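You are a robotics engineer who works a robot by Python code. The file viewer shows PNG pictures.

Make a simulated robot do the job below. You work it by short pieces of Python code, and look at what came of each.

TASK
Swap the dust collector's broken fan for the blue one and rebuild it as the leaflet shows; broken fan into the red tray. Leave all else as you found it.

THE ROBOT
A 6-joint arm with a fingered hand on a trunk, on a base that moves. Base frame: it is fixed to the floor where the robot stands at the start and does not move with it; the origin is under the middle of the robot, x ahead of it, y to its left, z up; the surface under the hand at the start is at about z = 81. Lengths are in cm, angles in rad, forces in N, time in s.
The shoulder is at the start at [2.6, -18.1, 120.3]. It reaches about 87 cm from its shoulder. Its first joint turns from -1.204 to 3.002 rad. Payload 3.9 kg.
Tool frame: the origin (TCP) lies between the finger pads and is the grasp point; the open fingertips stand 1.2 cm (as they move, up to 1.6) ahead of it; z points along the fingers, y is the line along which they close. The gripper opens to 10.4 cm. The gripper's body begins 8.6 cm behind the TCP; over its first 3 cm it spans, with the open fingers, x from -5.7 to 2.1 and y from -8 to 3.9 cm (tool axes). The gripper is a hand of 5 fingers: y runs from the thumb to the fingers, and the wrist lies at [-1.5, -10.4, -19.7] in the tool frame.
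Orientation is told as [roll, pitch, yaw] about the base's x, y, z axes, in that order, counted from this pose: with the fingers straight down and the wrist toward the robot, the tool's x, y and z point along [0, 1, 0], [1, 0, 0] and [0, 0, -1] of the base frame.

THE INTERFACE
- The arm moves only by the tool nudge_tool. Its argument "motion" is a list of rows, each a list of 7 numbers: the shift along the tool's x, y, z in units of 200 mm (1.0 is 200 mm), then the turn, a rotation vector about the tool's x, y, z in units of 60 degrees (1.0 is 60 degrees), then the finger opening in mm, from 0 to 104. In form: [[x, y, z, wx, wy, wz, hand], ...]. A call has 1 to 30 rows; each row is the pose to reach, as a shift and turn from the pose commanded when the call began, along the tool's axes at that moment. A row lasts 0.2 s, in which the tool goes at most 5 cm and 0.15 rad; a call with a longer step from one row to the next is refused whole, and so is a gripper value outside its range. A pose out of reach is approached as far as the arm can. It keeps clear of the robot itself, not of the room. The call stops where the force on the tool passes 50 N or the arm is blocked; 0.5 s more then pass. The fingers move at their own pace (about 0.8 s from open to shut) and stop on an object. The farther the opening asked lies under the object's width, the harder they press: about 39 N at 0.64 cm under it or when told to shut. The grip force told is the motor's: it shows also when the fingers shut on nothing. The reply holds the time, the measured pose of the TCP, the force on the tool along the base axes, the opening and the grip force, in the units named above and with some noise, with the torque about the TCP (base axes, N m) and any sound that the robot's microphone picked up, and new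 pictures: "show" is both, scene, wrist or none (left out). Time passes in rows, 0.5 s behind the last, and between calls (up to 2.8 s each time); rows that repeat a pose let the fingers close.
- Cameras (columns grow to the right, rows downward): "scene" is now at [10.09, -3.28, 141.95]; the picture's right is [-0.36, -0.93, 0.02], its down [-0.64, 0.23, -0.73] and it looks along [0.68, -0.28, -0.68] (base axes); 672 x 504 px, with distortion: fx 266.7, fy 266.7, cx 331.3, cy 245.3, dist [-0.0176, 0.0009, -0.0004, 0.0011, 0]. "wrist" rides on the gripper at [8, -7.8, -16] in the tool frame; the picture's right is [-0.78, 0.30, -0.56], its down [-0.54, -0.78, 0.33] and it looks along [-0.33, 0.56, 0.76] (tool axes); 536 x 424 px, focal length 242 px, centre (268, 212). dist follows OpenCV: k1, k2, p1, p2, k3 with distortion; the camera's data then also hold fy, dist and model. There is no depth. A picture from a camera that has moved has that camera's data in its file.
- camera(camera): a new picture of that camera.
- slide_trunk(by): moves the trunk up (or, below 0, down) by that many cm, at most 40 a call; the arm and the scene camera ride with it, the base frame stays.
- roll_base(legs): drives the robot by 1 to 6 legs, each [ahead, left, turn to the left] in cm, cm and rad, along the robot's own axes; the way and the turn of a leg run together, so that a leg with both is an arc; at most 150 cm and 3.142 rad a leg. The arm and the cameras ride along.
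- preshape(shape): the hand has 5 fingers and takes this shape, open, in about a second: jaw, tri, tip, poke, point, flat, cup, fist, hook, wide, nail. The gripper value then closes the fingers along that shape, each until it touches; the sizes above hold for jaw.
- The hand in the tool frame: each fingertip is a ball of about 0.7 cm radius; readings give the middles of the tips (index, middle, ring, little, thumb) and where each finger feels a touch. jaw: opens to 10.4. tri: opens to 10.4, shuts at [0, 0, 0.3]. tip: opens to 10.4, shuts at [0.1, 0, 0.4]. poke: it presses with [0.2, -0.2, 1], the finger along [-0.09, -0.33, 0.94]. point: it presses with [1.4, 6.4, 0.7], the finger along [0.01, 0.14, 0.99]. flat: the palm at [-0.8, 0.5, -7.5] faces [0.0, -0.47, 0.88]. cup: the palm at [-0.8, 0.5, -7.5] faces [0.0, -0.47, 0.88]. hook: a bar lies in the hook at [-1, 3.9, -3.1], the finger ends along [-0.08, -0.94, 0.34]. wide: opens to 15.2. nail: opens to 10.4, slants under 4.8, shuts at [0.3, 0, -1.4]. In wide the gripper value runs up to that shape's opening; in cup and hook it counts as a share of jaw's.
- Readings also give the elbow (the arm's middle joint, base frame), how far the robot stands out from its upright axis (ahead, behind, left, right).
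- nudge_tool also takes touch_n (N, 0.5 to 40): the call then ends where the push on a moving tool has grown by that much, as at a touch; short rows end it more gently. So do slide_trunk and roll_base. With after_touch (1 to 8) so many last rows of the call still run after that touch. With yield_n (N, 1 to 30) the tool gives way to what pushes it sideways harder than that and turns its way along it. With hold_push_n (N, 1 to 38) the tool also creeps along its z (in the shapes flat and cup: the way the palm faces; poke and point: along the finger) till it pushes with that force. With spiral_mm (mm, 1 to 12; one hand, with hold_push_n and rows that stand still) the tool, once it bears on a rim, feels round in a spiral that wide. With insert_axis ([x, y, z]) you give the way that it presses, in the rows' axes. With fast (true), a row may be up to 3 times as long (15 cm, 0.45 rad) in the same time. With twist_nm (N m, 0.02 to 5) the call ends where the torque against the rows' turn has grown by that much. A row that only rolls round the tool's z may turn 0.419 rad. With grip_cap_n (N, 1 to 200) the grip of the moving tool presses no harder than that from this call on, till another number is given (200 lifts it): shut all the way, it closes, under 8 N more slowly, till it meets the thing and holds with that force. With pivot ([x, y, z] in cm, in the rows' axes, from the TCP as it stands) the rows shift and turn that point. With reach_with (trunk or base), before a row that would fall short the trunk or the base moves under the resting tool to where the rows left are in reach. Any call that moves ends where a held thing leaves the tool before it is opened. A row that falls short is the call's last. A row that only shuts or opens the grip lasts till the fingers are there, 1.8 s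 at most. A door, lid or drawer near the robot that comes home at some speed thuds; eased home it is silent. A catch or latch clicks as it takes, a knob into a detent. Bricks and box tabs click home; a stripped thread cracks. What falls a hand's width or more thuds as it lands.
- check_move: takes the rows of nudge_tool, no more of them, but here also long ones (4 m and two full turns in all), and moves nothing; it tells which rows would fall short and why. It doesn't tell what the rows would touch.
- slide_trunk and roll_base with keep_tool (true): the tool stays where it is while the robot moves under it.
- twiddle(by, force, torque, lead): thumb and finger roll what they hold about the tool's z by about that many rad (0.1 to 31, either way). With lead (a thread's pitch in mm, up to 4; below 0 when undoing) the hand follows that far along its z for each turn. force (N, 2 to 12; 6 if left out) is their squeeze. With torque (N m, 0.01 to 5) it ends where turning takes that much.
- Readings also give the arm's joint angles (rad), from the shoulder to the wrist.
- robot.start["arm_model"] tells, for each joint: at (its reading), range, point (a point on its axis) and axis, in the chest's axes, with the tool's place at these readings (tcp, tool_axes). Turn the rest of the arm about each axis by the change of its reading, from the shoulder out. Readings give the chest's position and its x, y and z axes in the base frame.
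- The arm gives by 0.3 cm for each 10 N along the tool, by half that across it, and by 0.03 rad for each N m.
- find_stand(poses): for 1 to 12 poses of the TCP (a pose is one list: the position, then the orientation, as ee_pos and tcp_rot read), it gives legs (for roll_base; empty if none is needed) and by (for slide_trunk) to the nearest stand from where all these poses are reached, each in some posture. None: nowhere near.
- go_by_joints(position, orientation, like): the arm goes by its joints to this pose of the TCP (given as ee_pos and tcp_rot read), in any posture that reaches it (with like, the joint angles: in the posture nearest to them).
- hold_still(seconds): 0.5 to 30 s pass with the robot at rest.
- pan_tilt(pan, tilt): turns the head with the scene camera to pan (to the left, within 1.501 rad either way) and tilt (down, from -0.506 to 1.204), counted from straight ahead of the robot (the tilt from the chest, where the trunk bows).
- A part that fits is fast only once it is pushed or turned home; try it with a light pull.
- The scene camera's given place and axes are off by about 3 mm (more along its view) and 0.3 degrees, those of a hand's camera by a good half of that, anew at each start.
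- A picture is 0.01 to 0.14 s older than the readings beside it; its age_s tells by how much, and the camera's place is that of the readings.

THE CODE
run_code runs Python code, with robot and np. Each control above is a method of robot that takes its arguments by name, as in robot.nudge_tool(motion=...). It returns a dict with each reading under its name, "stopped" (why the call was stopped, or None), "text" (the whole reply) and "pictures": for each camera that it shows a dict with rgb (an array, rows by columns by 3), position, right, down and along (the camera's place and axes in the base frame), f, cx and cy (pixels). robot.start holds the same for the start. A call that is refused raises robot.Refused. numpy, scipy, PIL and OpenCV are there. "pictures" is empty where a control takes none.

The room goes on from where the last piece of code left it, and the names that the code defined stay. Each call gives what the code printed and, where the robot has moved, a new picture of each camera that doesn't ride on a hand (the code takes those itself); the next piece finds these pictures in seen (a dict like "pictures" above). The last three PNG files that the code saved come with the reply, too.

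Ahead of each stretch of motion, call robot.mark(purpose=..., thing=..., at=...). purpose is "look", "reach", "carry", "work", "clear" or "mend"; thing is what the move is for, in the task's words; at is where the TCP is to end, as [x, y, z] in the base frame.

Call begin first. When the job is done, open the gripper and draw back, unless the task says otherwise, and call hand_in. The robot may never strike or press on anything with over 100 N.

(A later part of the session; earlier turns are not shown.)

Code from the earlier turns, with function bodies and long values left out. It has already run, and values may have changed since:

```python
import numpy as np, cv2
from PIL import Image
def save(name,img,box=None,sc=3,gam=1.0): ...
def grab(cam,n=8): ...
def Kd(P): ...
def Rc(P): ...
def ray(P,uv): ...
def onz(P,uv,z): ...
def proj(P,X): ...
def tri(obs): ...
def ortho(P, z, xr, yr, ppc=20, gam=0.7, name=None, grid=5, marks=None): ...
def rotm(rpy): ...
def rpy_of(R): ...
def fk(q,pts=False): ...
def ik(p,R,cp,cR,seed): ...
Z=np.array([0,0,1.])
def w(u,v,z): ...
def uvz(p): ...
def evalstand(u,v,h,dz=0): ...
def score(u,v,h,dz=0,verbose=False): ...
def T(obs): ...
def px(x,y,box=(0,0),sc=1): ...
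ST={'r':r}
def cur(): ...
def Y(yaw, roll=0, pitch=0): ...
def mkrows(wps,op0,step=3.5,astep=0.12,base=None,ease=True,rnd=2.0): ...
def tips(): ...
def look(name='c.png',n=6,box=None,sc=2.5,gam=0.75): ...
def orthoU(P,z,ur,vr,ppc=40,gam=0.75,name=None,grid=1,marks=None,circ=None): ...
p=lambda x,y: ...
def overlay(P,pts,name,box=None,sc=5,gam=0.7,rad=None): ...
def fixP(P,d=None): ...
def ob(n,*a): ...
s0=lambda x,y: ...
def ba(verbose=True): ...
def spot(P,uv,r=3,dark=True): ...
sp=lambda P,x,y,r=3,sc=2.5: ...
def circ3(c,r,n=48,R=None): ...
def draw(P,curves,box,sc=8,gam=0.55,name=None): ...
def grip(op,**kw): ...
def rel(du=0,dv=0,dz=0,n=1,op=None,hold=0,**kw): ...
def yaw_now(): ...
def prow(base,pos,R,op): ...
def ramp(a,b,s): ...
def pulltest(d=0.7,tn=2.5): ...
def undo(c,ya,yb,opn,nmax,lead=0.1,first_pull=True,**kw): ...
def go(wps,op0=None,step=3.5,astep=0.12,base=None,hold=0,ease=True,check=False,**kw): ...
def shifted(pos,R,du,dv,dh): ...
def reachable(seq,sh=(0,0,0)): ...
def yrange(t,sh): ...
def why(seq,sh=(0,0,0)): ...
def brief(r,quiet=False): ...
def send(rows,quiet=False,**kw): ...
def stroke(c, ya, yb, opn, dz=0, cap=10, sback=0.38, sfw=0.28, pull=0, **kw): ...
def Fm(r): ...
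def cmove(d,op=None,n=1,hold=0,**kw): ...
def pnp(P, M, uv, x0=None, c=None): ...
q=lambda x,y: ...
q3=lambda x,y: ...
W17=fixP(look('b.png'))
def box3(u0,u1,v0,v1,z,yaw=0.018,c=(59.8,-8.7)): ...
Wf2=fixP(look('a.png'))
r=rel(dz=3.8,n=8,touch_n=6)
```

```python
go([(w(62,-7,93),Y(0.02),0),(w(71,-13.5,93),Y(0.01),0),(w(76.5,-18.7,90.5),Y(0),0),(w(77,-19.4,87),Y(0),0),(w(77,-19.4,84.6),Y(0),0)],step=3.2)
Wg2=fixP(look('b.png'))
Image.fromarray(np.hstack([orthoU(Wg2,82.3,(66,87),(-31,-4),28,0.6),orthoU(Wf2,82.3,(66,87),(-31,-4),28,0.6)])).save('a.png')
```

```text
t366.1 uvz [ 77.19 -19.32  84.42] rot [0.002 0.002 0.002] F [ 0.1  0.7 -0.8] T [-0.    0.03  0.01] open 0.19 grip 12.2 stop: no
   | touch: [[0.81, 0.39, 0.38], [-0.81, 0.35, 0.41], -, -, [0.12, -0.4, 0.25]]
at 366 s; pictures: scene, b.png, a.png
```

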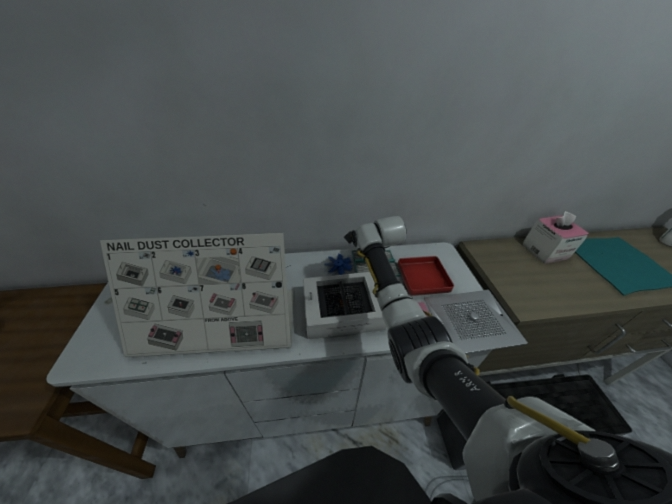

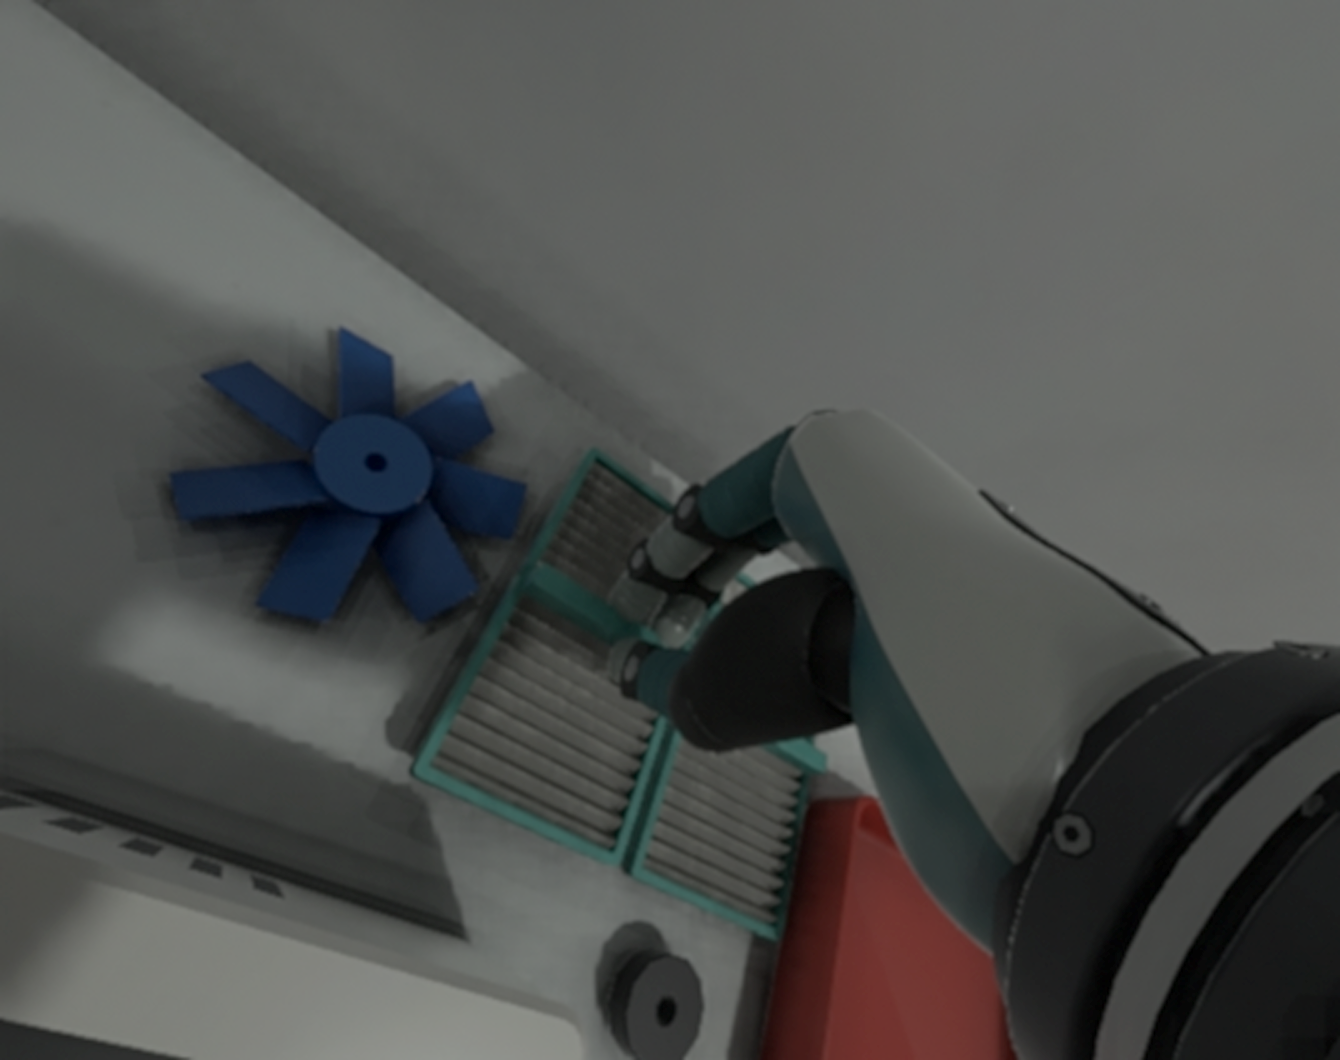

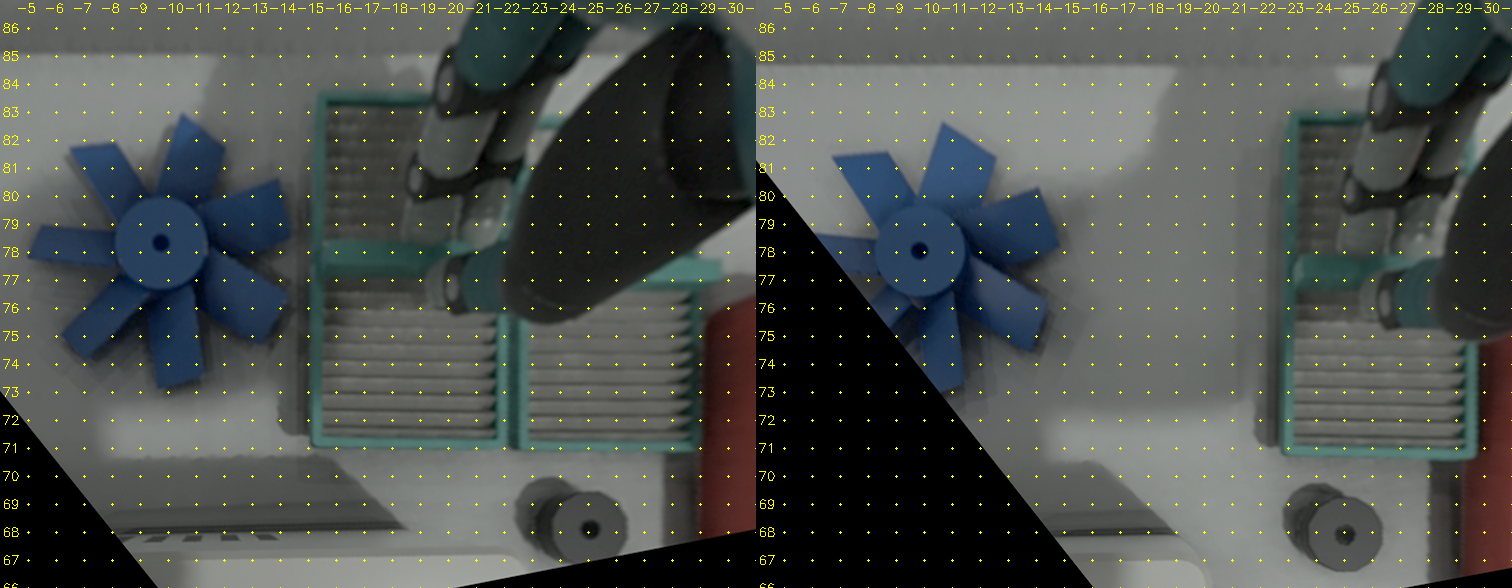

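```python
r=rel(dz=-2.0,n=7,touch_n=2.5); filL_place=cur()
robot.mark(purpose='clear',thing='left filter',at=list(w(77,-19.4,88)))
rel(dz=0.05,op=20,n=2,hold=1)
Wg3=fixP(grab('wrist',4))
robot.mark(purpose='reach',thing='fan guard',at=list(w(59.8,-8.6,90.5)))
go([(w(76.5,-19.2,88),Y(0.05),20),(w(70,-14,93.5),Y(0.6),20),(w(61,-9.3,93),Y(1.45),20),(w(59.8,-8.6,90.5),Y(1.59),20)])
W19=fixP(look('b.png',gam=0.6)); orthoU(W19,88.3,(50,70),(-20,3),45,0.5,'c.png');
```

```text
t368.0 uvz [ 77.11 -19.17  83.22] rot [0.002 0.    0.002] F [ 0.  -0.3  1.7] T [0. 0. 0.] open 0.3 grip 12.4 stop: stopped in row 7: the force on the tool changed by as much a
   | touch: [[0.88, 0.41, 0.43], [-0.83, 0.39, 0.39], -, -, [0.09, -0.45, 0.35]]
t369.9 uvz [ 77.18 -19.27  83.15] rot [0.005 0.002 0.001] F [-0.1 -0.   0.3] T [-0.01 -0.   -0.03] open 1.81 grip 0.0 stop: no
t373.8 uvz [59.79 -8.54 90.51] rot [-0.002 -0.003  1.594] F [-0.4  0.3 -0.5] T [ 0.01  0.   -0.01] open 1.81 grip 0.0 stop: no
at 374 s; pictures: scene, b.png, c.png
```

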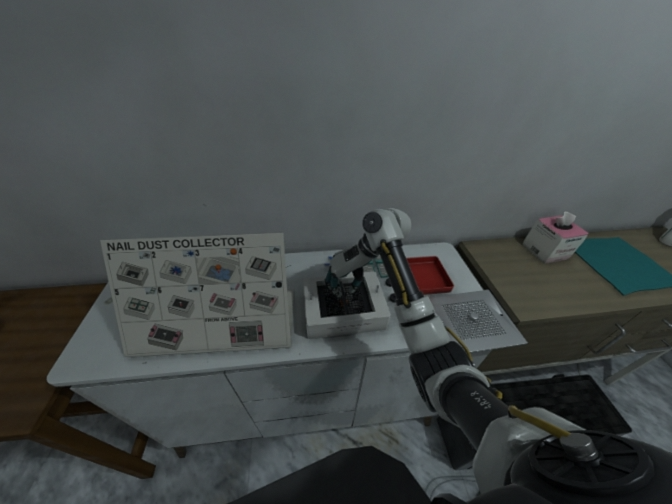

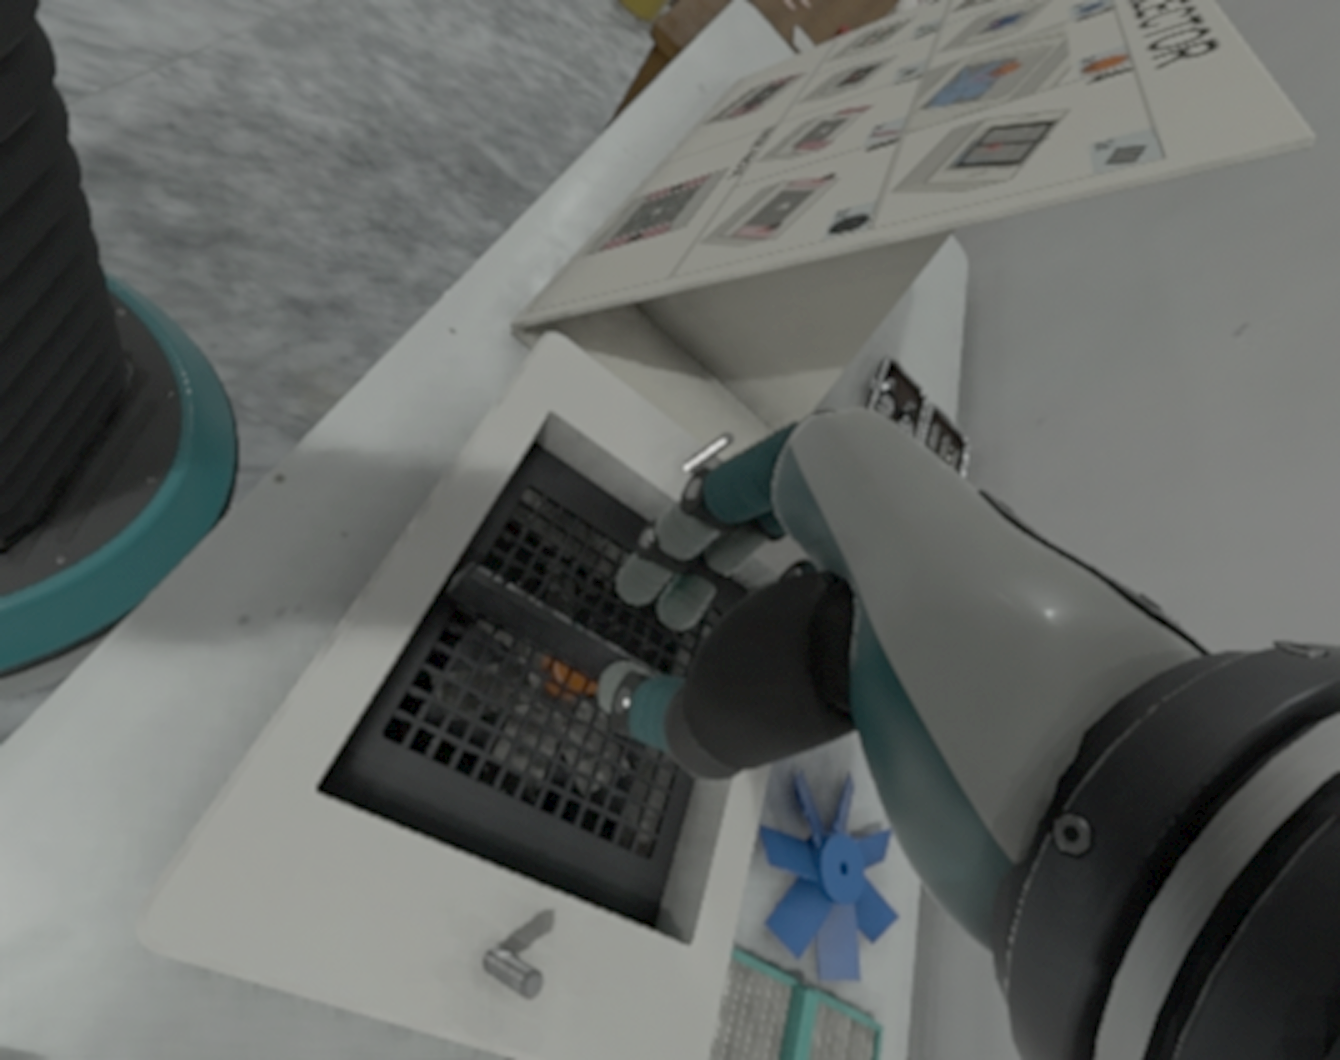

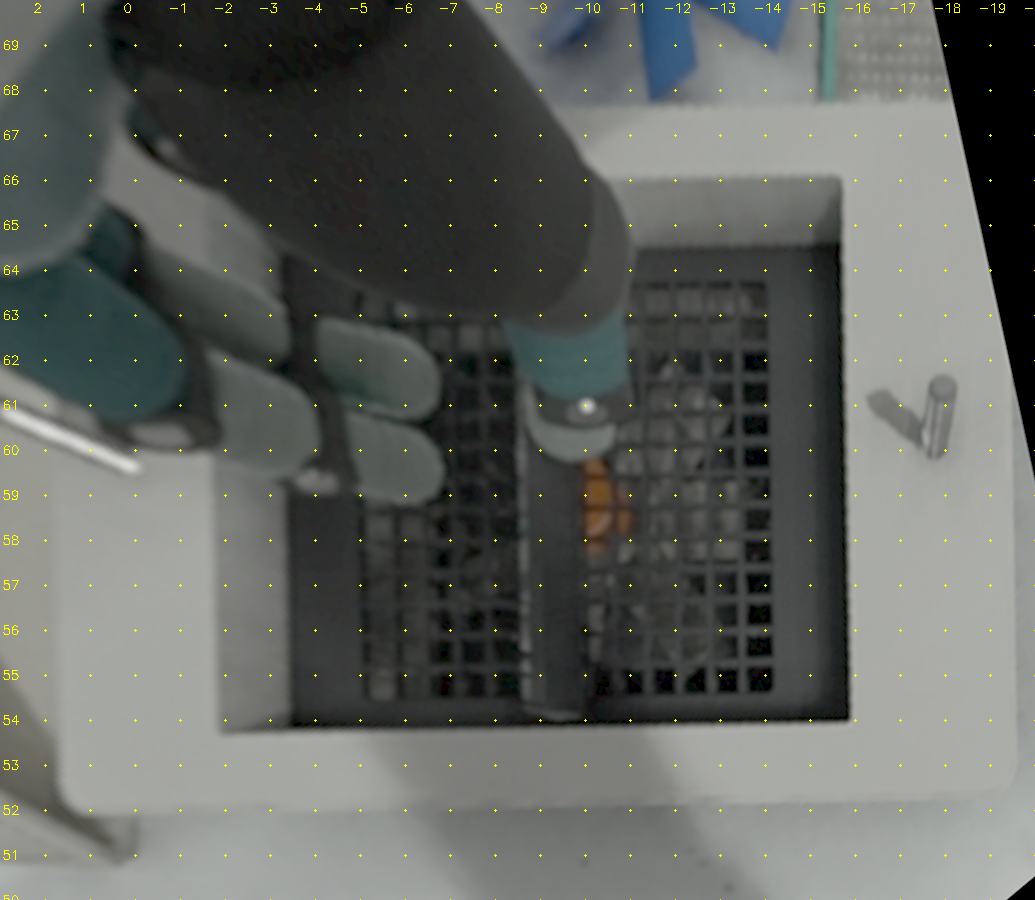

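```python
go([(w(59.92,-8.76,87.55),Y(1.59),21)],step=1.2)
r=grip(0,grip_cap_n=14); grd_pick=cur()
Wh0=fixP(grab('wrist',6))
robot.mark(purpose='carry',thing='fan guard',at=list(w(53.2,-28.3,84.5)))
r=rel(dz=4.2,n=9,touch_n=6)
Wh1=fixP(look('a.png',gam=0.6))
```

```text
t375.1 uvz [59.73 -8.82 87.69] rot [ 0.    -0.002  1.594] F [-0.  -0.2  0. ] T [ 0.   -0.01  0.02] open 1.82 grip 0.1 stop: no
t376.5 uvz [59.64 -8.64 87.67] rot [0.004 0.005 1.586] Fm [0.2 1.1 0.9] T [ 0.03  0.05 -0.11] open 0.01 grip 14.2 stop: no
   | touch: [[1.13, 0.43, 0.45], [-0.94, 0.43, 0.37], -, -, [-0.02, -0.36, 0.29]]
t378.8 uvz [59.69 -8.88 91.86] rot [0.001 0.005 1.593] F [-0.3 -0.2 -0.8] T [ 0.03 -0.03  0.01] open 0.03 grip 13.8 stop: no
   | touch: [[0.95, 0.3, 0.49], [-0.84, 0.48, 0.38], -, -, [-0.13, -0.38, 0.25]]
at 379 s; pictures: scene, a.png
```

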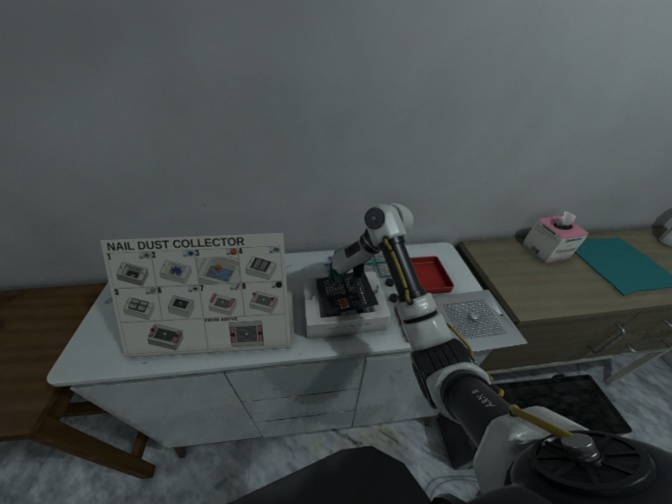

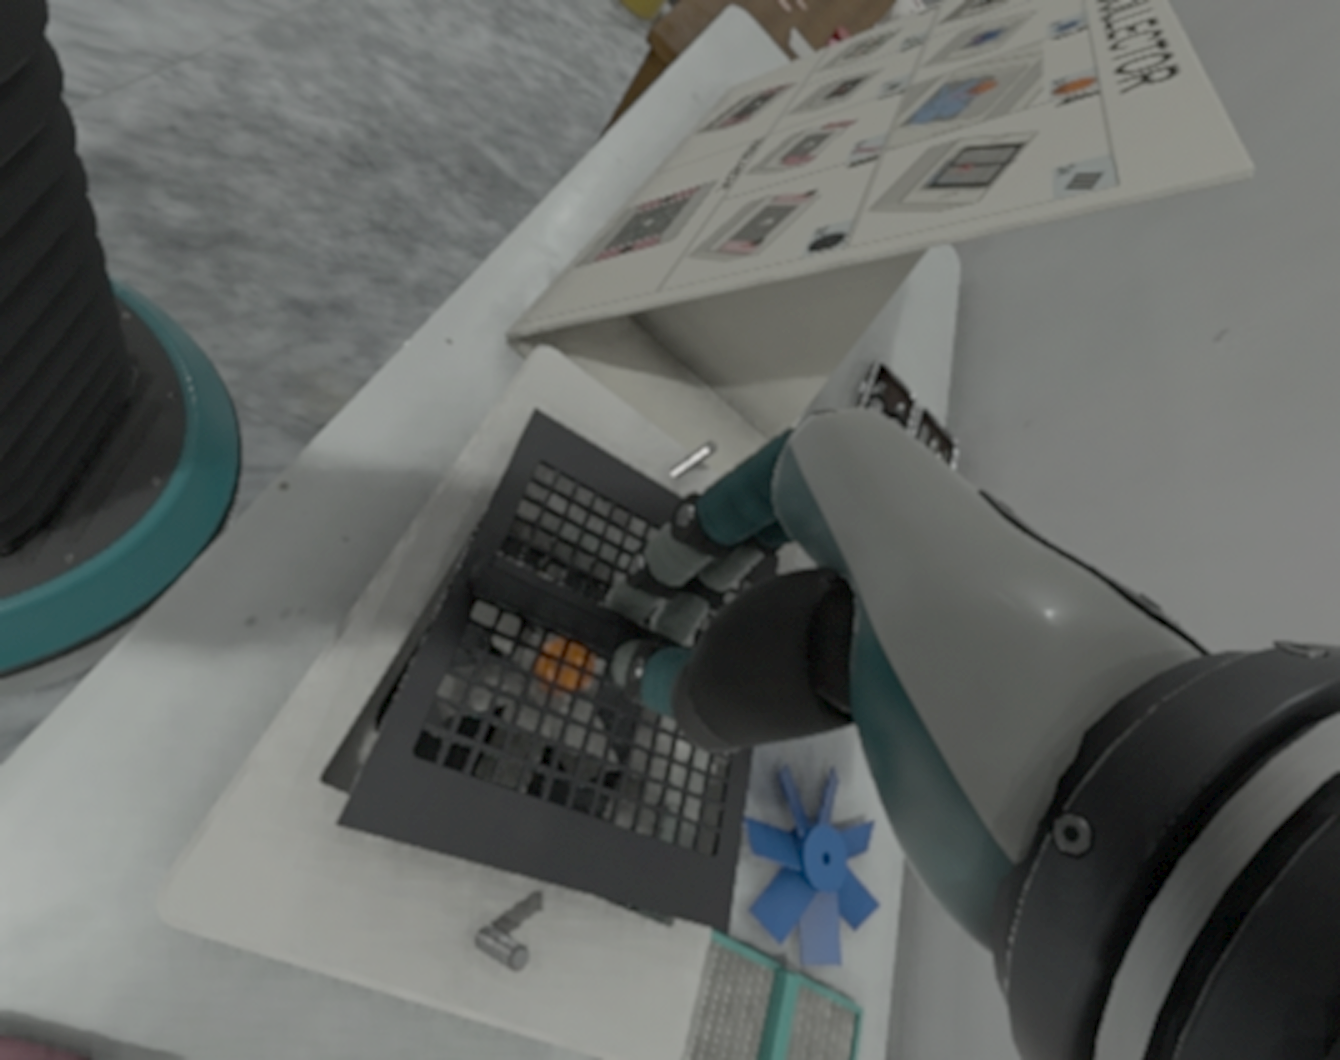

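```python
for z in(90.0,90.2,90.4):
    c3=[uvz(onz(Wh1,p(*a),z)) for a in((536,409),(339,824),(727,928))]
    print(z,np.round(c3,2).tolist(),np.linalg.norm(c3[0]-c3[1]),np.linalg.norm(c3[2]-c3[1]),np.arctan2((c3[2]-c3[1])[1],(c3[2]-c3[1])[0]),np.arctan2(-(c3[0]-c3[1])[0],(c3[0]-c3[1])[1]))
Image.fromarray(np.hstack([orthoU(Wh0,86.0,(51,69),(-18,1),38,0.5),orthoU(Wh1,90.2,(51,69),(-18,1),38,0.5)])).save('a.png')
```

```text
90.0 [[53.19, -2.7, 90.0], [54.79, -16.62, 90.0], [67.07, -15.17, 90.0]] 14.015021391662282 12.369014881007232 0.11771880297915711 0.11449610637507877
90.2 [[53.18, -2.85, 90.2], [54.76, -16.62, 90.2], [66.91, -15.18, 90.2]] 13.859583171373806 12.231832239176292 0.11771880297915653 0.11449610637507855
90.4 [[53.17, -3.01, 90.4], [54.73, -16.62, 90.4], [66.74, -15.2, 90.4]] 13.704144951085338 12.094649597345345 0.11771880297915673 0.11449610637507879
at 379 s; pictures: a.png
```

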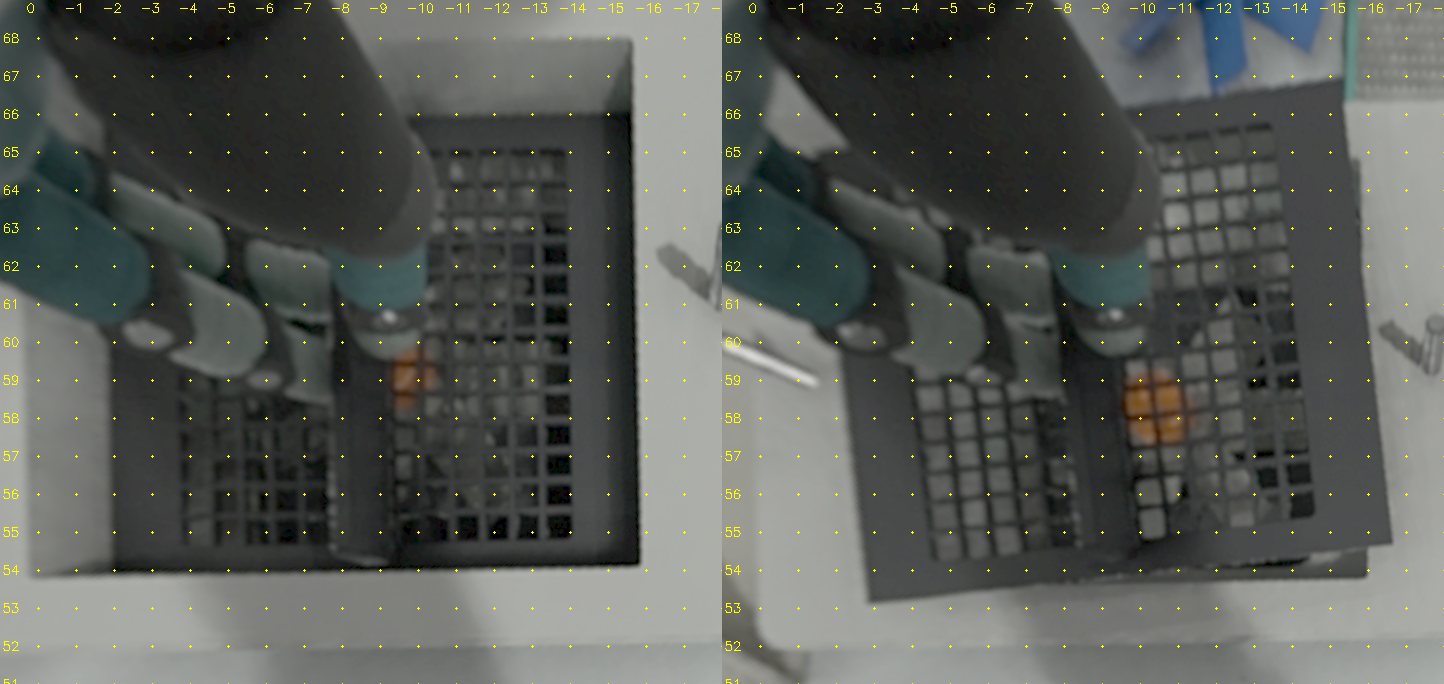

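```python
go([(w(59.3,-10,94),Y(1.55),0),(w(53.6,-25.5,94),Y(1.48),0),(w(52.9,-28.2,91),Y(1.48),0),(w(52.9,-28.2,85.6),Y(1.48),0)],step=3.2)
Wh2=fixP(look('a.png',gam=0.6))
r=rel(dz=-2.0,n=7,touch_n=2.5); grd_place=cur()
robot.mark(purpose='clear',thing='fan guard',at=list(w(52.9,-28.2,89)))
rel(dz=0.05,op=20,n=2,hold=1)
Wh3=fixP(grab('wrist',4))
robot.mark(purpose='reach',thing='orange cap',at=list(w(59.9,-8.7,91)))
go([(w(52.9,-28.2,89),Y(1.48),20),(w(55,-23,94),Y(1.3),30),(w(59.5,-10,93.5),Y(0.7),40),(w(59.9,-8.7,92.5),Y(0.6),40)])
brief(robot.preshape(shape='tip')); ST['op']=104
W20=fixP(look('b.png',gam=0.6)); orthoU(W20,84.5,(50,70),(-20,3),45,0.5,'c.png');
```

```text
t382.3 uvz [ 52.79 -28.22  85.44] rot [-0.001  0.     1.477] F [ 0.  -0.3 -0.4] T [ 0.03 -0.02  0.02] open 0.09 grip 13.6 stop: no
   | touch: [[0.86, 0.27, 0.49], [-0.87, 0.45, 0.35], -, -, [-0.07, -0.38, 0.25]]
t383.9 uvz [ 52.89 -28.03  84.69] rot [-0.001 -0.001  1.477] F [-0.1  0.6  1. ] T [0.01 0.02 0.01] open 0.09 grip 14.1 stop: stopped in row 5: the force on the tool changed by as much a
   | touch: [[0.91, 0.3, 0.4], [-0.92, 0.31, 0.47], -, -, [0.0, -0.4, 0.3]]
t385.6 uvz [ 53.03 -28.06  84.73] rot [-0.001  0.     1.477] F [ 0.1 -0.2  0.1] T [-0.02  0.01  0.01] open 1.89 grip 0.1 stop: no
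t388.5 uvz [59.75 -8.67 92.38] rot [0.001 0.003 0.599] F [ 0.7 -0.   0.5] T [0.02 0.02 0.02] open 3.81 grip 0.0 stop: no
t389.4 uvz [59.77 -8.63 92.38] rot [0.001 0.003 0.599] F [-0.2  0.  -0.2] T [0.03 0.02 0.  ] open 9.33 grip 0.1 stop: no
at 390 s; pictures: scene, a.png, b.png, c.png
```

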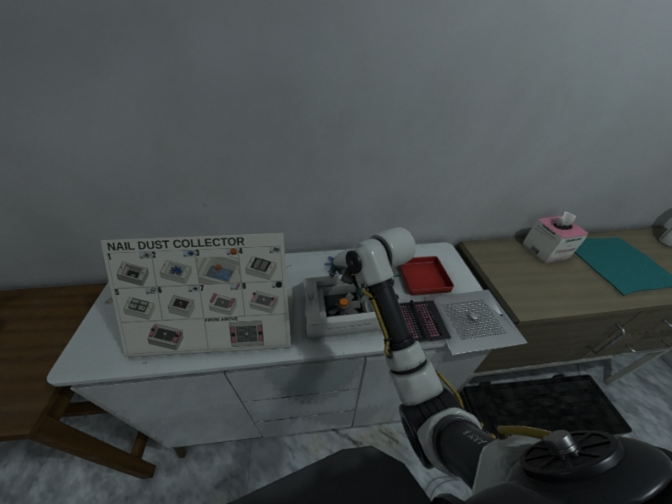

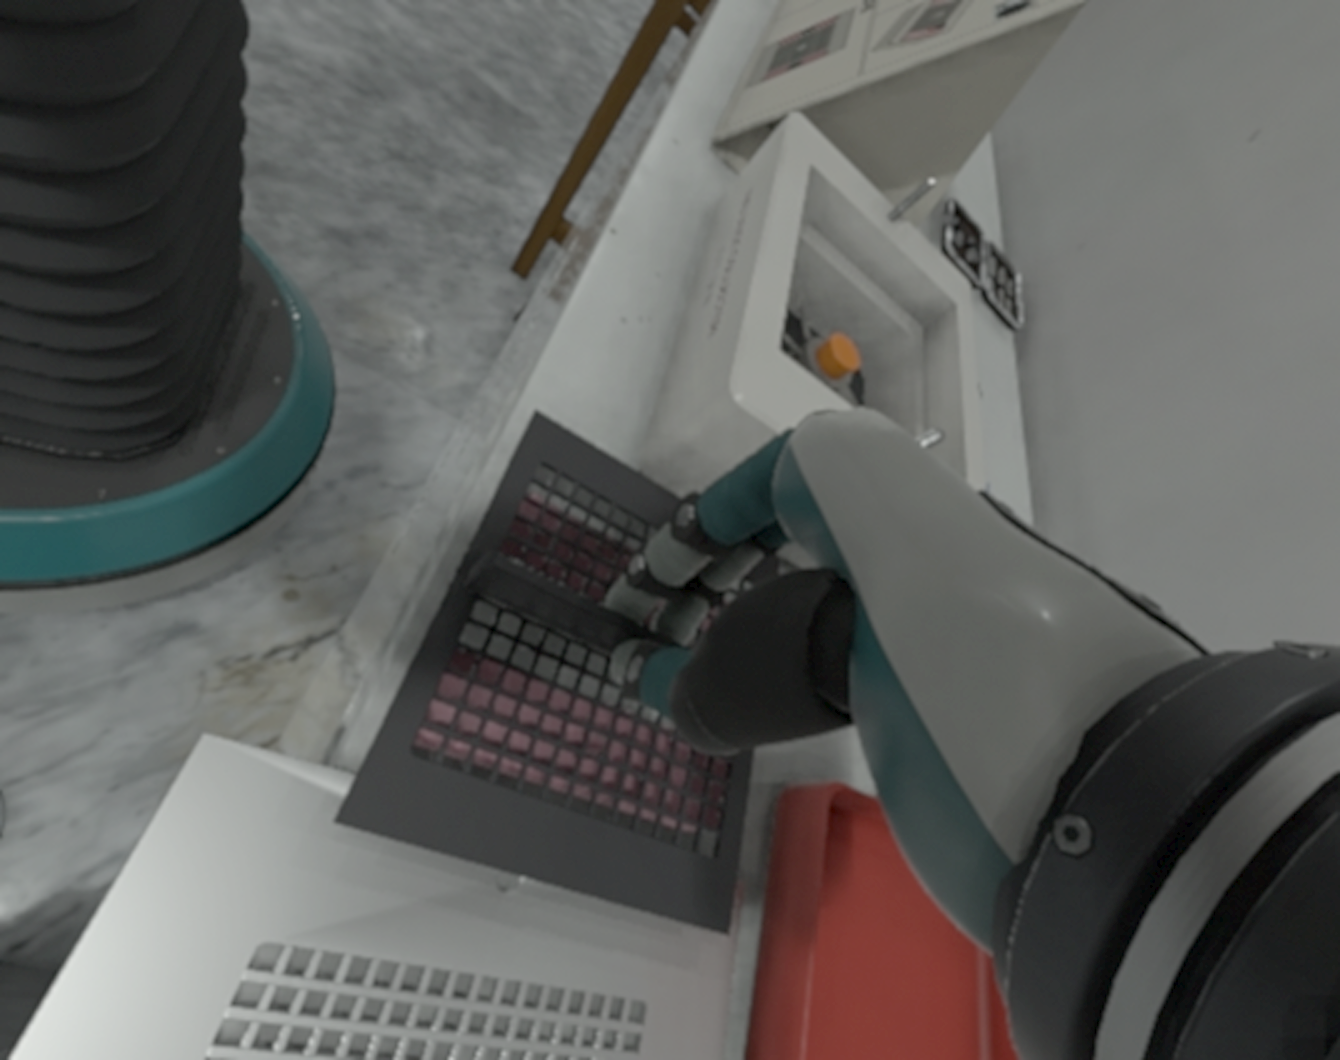

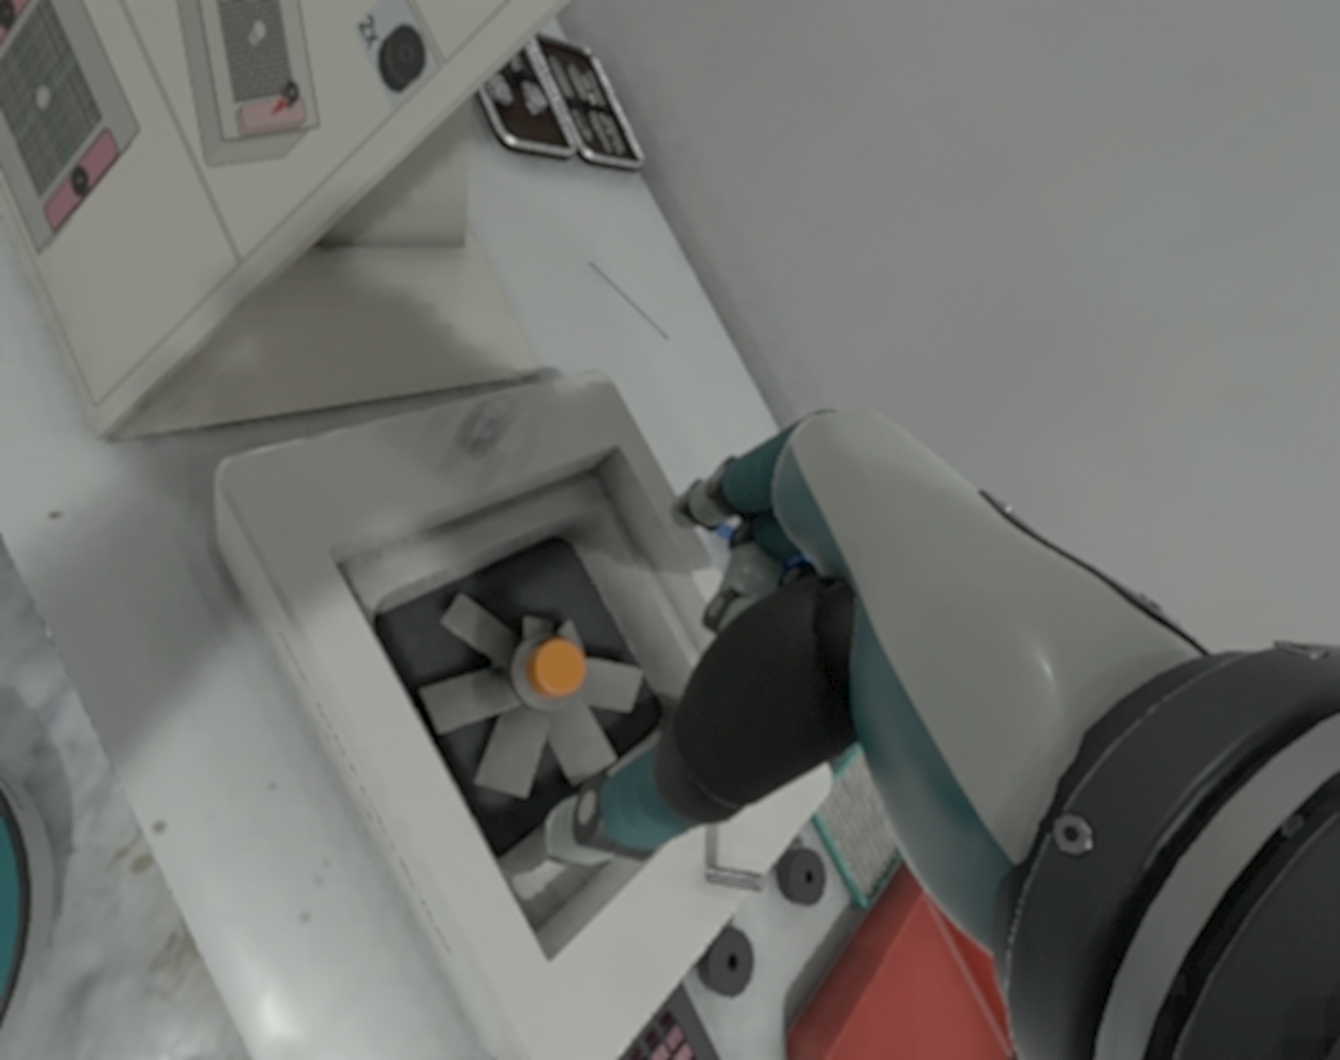

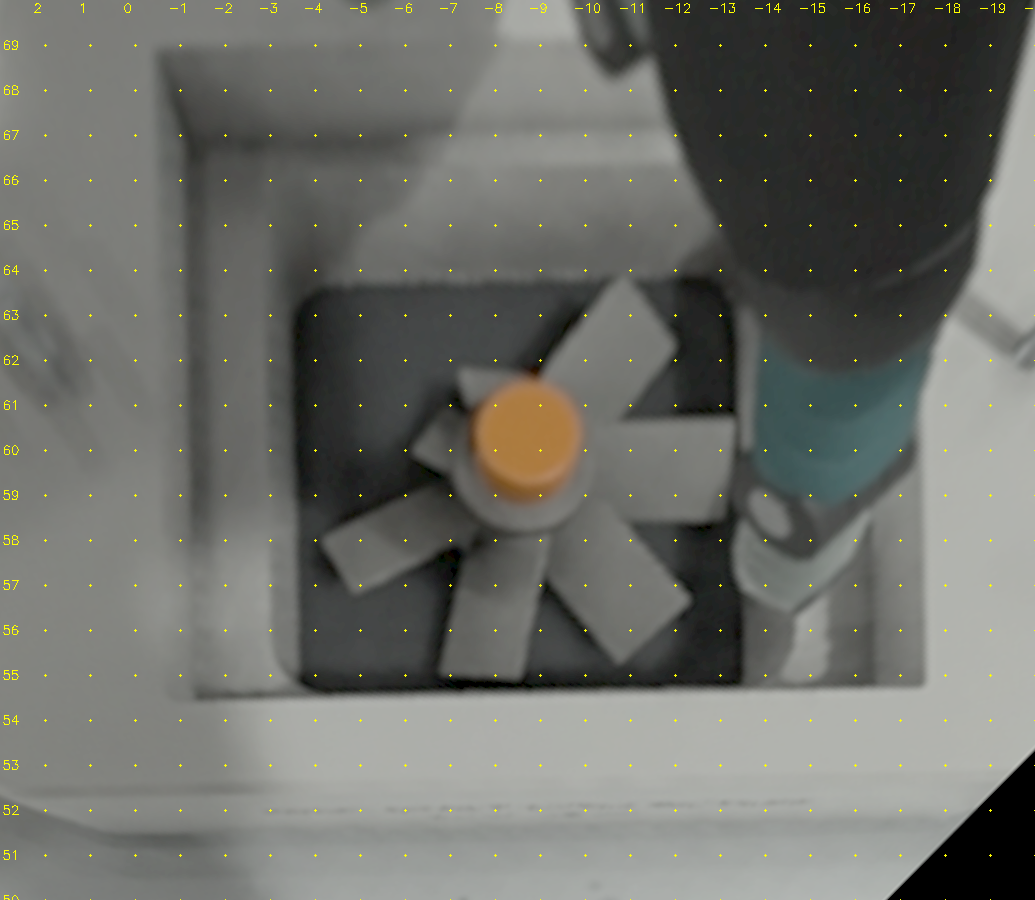

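```python
print('cap top'); X=T([(W20,p(559,666)),(Wh2,p(845,352))])
print('blue hole'); T([(Wg2,p(376,461)),(Wf2,p(145,314)),(W19,p(844,869)),(W17,p(633,378))])
Image.fromarray(np.hstack([draw(W20,[circ3(X,1.1),circ3(X-1.3*Z,1.1),circ3(X-1.3*Z,1.65)],(190,235,260,305),10,0.6),draw(Wh2,[circ3(X,1.1),circ3(X-1.3*Z,1.1),circ3(X-1.3*Z,1.65)],(300,108,370,178),10,0.6)])).save('a.png')
```

```text
cap top
[59.97 -8.64 85.3 ] [(0.2, -0.1), (-0.2, -0.1)]
blue hole
[78.02 -9.85 82.83] [(0.2, 1.5), (-0.8, -4.3), (-1.3, 0.1), (0.2, -0.0)]
at 390 s; pictures: a.png
```

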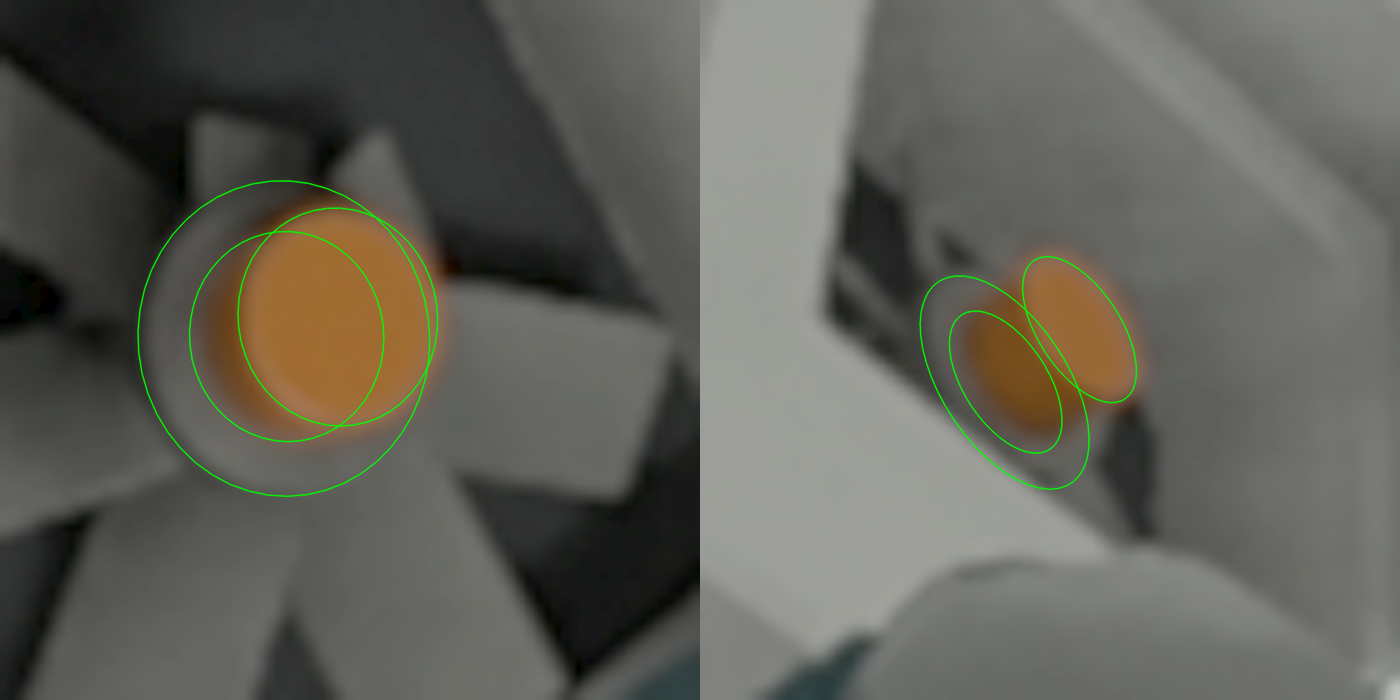

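```python
CP=w(59.93,-8.68,85.3)
robot.mark(purpose='reach',thing='orange cap',at=list(CP))
go([(CP+5*Z,Y(0.6),45),(CP+3*Z,Y(0.6),33),(CP+1.2*Z,Y(0.6),32)],step=1.3)
Wc0=fixP(look('a.png',box=(160,170,340,330),sc=5,gam=0.6))
p0,_=cur(); d=uvz(CP-p0)
r=rel(du=d[0],dv=d[1],dz=d[2]-0.1,n=5,touch_n=2)
r=grip(0,grip_cap_n=20); cap_pick=cur()
Wc1=fixP(look('b.png',box=(160,170,340,330),sc=5,gam=0.6))
```

```text
t391.6 uvz [59.97 -8.91 86.54] rot [-0.001  0.003  0.599] F [-0.4 -0.5 -0.2] T [-0.01 -0.02  0.02] open 3.27 grip 0.1 stop: no
t393.7 uvz [59.82 -8.65 85.11] rot [0.001 0.001 0.599] F [-0.4  1.1 -0.1] T [-0.    0.01 -0.01] open 3.39 grip 0.1 stop: no
   | touch: [[0.0, 2.45, 1.15], -, -, -, -]
t395.0 uvz [59.86 -8.67 85.16] rot [-0.001 -0.003  0.6  ] Fm [0.4 0.4 1.4] T [ 0.07 -0.04 -0.02] open 1.77 grip 20.0 stop: no
   | touch: [[0.22, 1.21, 0.47], -, -, -, [-0.08, -1.07, 0.28]]
at 395 s; pictures: scene, a.png, b.png
```

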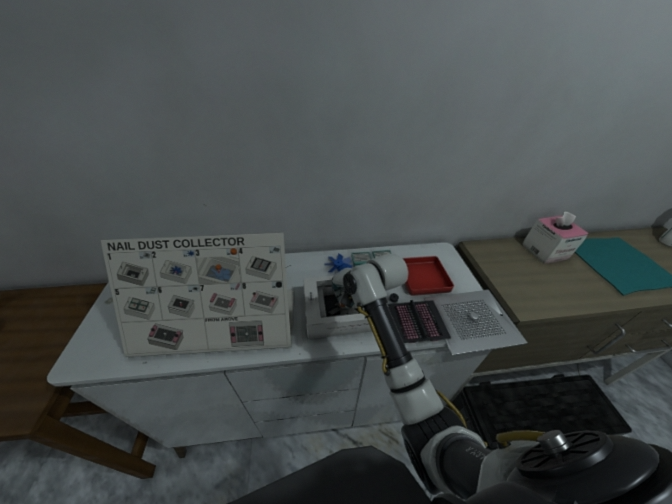

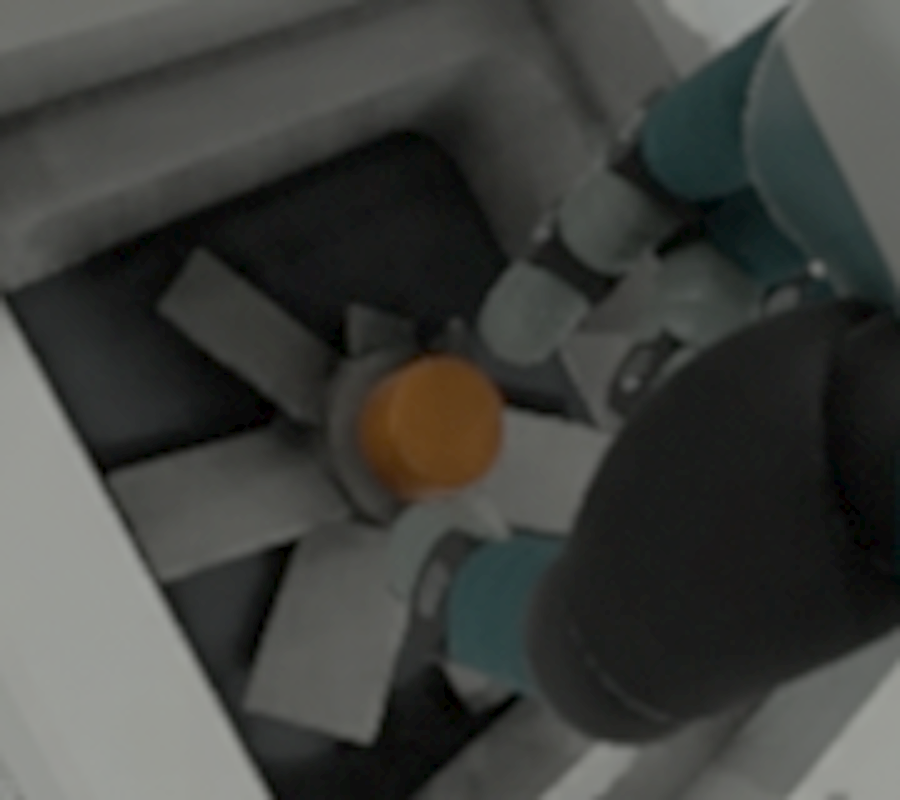

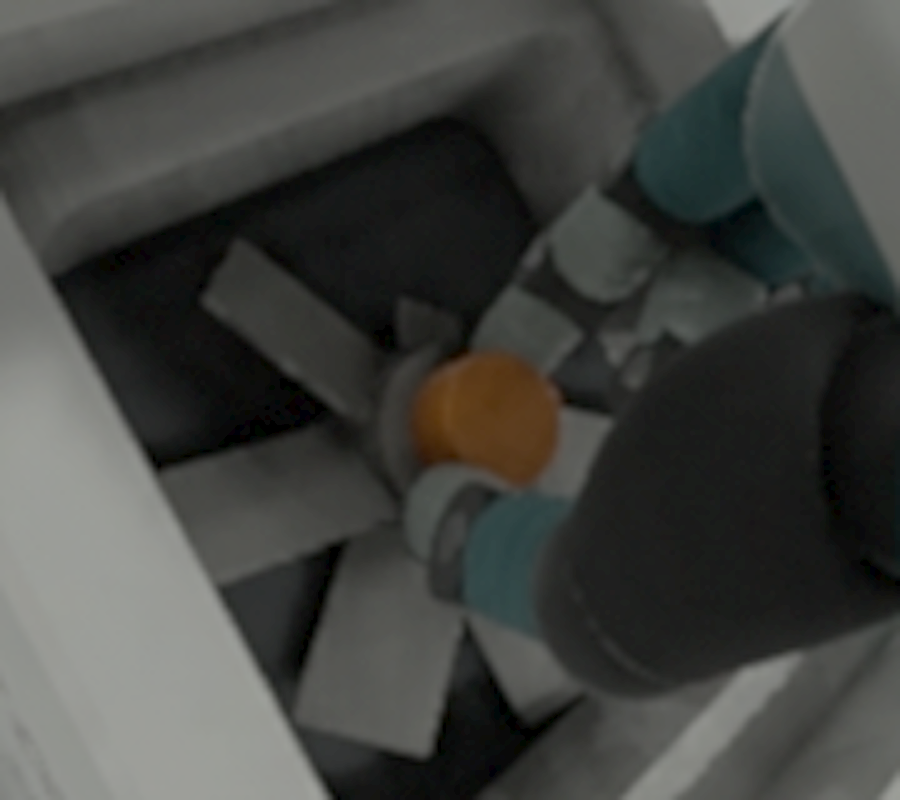

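```python
robot.mark(purpose='work',thing='orange cap',at=list(CP+1.5*Z))
r=rel(dz=1.5,n=10,touch_n=10)
Wc2=fixP(look('b.png',box=(160,170,340,330),sc=5,gam=0.6))
```

```text
t397.3 uvz [60.06 -8.71 86.7 ] rot [-0.001  0.002  0.6  ] F [ 0.2 -0.6 -0.3] T [0.01 0.   0.02] open 1.6 grip 19.7 stop: no
   | touch: [[0.1, 1.12, 0.32], -, -, -, [-0.1, -0.93, 0.13]]
   | heard: pop
at 397 s; pictures: scene, b.png
```

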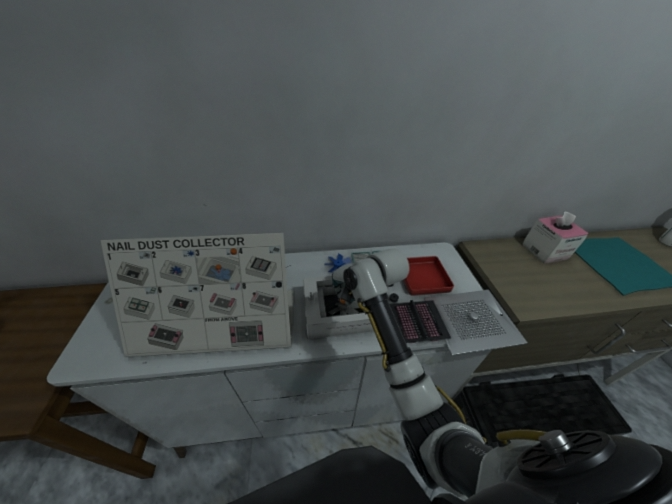

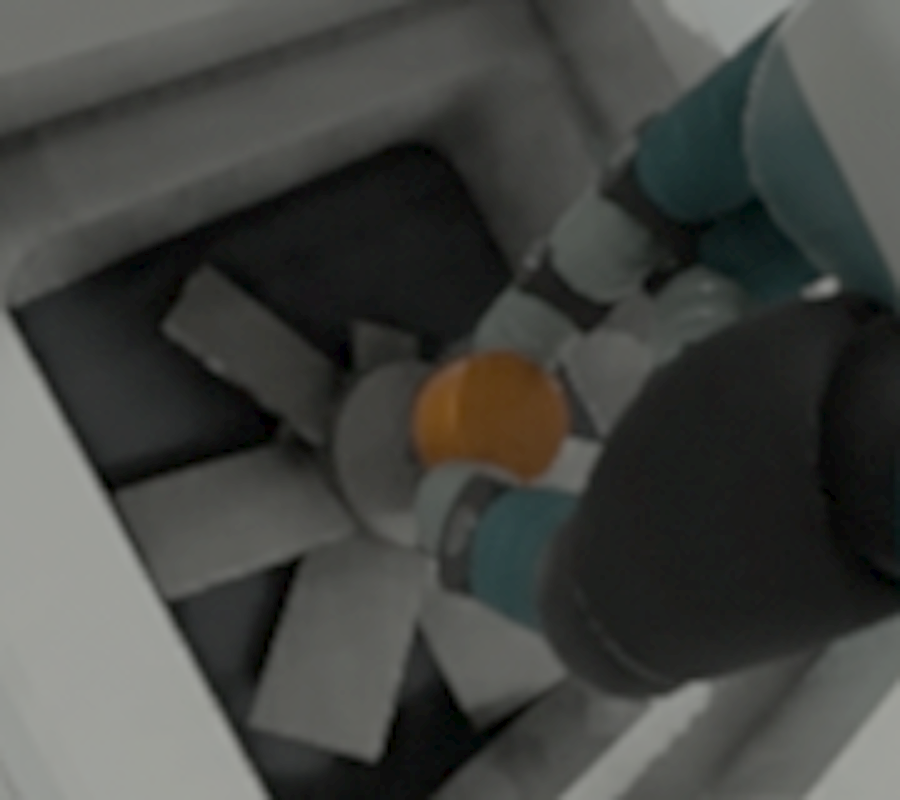

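```python
robot.mark(purpose='carry',thing='orange cap',at=list(w(74,-1.8,82.2)))
go([(w(60,-8.7,90.5),Y(0.6),0),(w(64,-7,92),Y(0.6),0),(w(73,-2.5,91),Y(0.6),0),(w(74,-1.8,88),Y(0.6),0),(w(74,-1.8,83.2),Y(0.6),0)],step=3.0)
Wc3=fixP(look('a.png',gam=0.6))
r=rel(dz=-1.6,n=6,touch_n=2); cap_place=cur()
robot.mark(purpose='clear',thing='orange cap',at=list(w(74,-1.8,88)))
rel(dz=0.1,op=32,n=3,hold=1)
Wc4=fixP(grab('wrist',4))
robot.mark(purpose='reach',thing='broken fan',at=list(w(59.9,-8.7,88.5)))
go([(w(74,-1.8,88),Y(0.6),32),(w(71,-3.5,91.5),Y(0.6),35),(w(62,-8,91.5),Y(0.6),42),(w(59.9,-8.7,89),Y(0.6),45)])
W21=fixP(look('b.png',gam=0.6)); orthoU(W21,84.1,(53,67),(-16,-2),70,0.5,'c.png');
```

```text
t400.7 uvz [73.99 -1.69 83.25] rot [-0.001 -0.002  0.602] F [ 0.  -0.5  0.6] T [ 0.02 -0.01  0.02] open 1.6 grip 20.3 stop: no
   | touch: [[0.11, 1.13, 0.29], -, -, -, [0.03, -0.81, 0.25]]
t402.4 uvz [74.01 -1.59 82.2 ] rot [ 0.001 -0.002  0.602] F [-0.2  0.1  0.5] T [ 0.01 -0.02  0.  ] open 1.5 grip 20.0 stop: stopped in row 6: the force on the tool changed by as much a
   | touch: [[0.01, 1.08, 0.31], -, -, -, [-0.17, -0.98, 0.2]]
t404.3 uvz [73.99 -1.64 82.19] rot [-0.001 -0.002  0.602] F [ 0.4 -1.5  0. ] T [ 0.01 -0.01  0.01] open 3.33 grip 0.2 stop: no
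   | touch: [[0.34, 2.57, 1.18], -, -, -, -]
t406.6 uvz [59.58 -8.78 88.9 ] rot [-0.001 -0.004  0.602] F [-0.2  0.2 -0.2] T [-0.01 -0.   -0.01] open 4.44 grip 0.0 stop: no
at 407 s; pictures: scene, a.png, b.png, c.png
```

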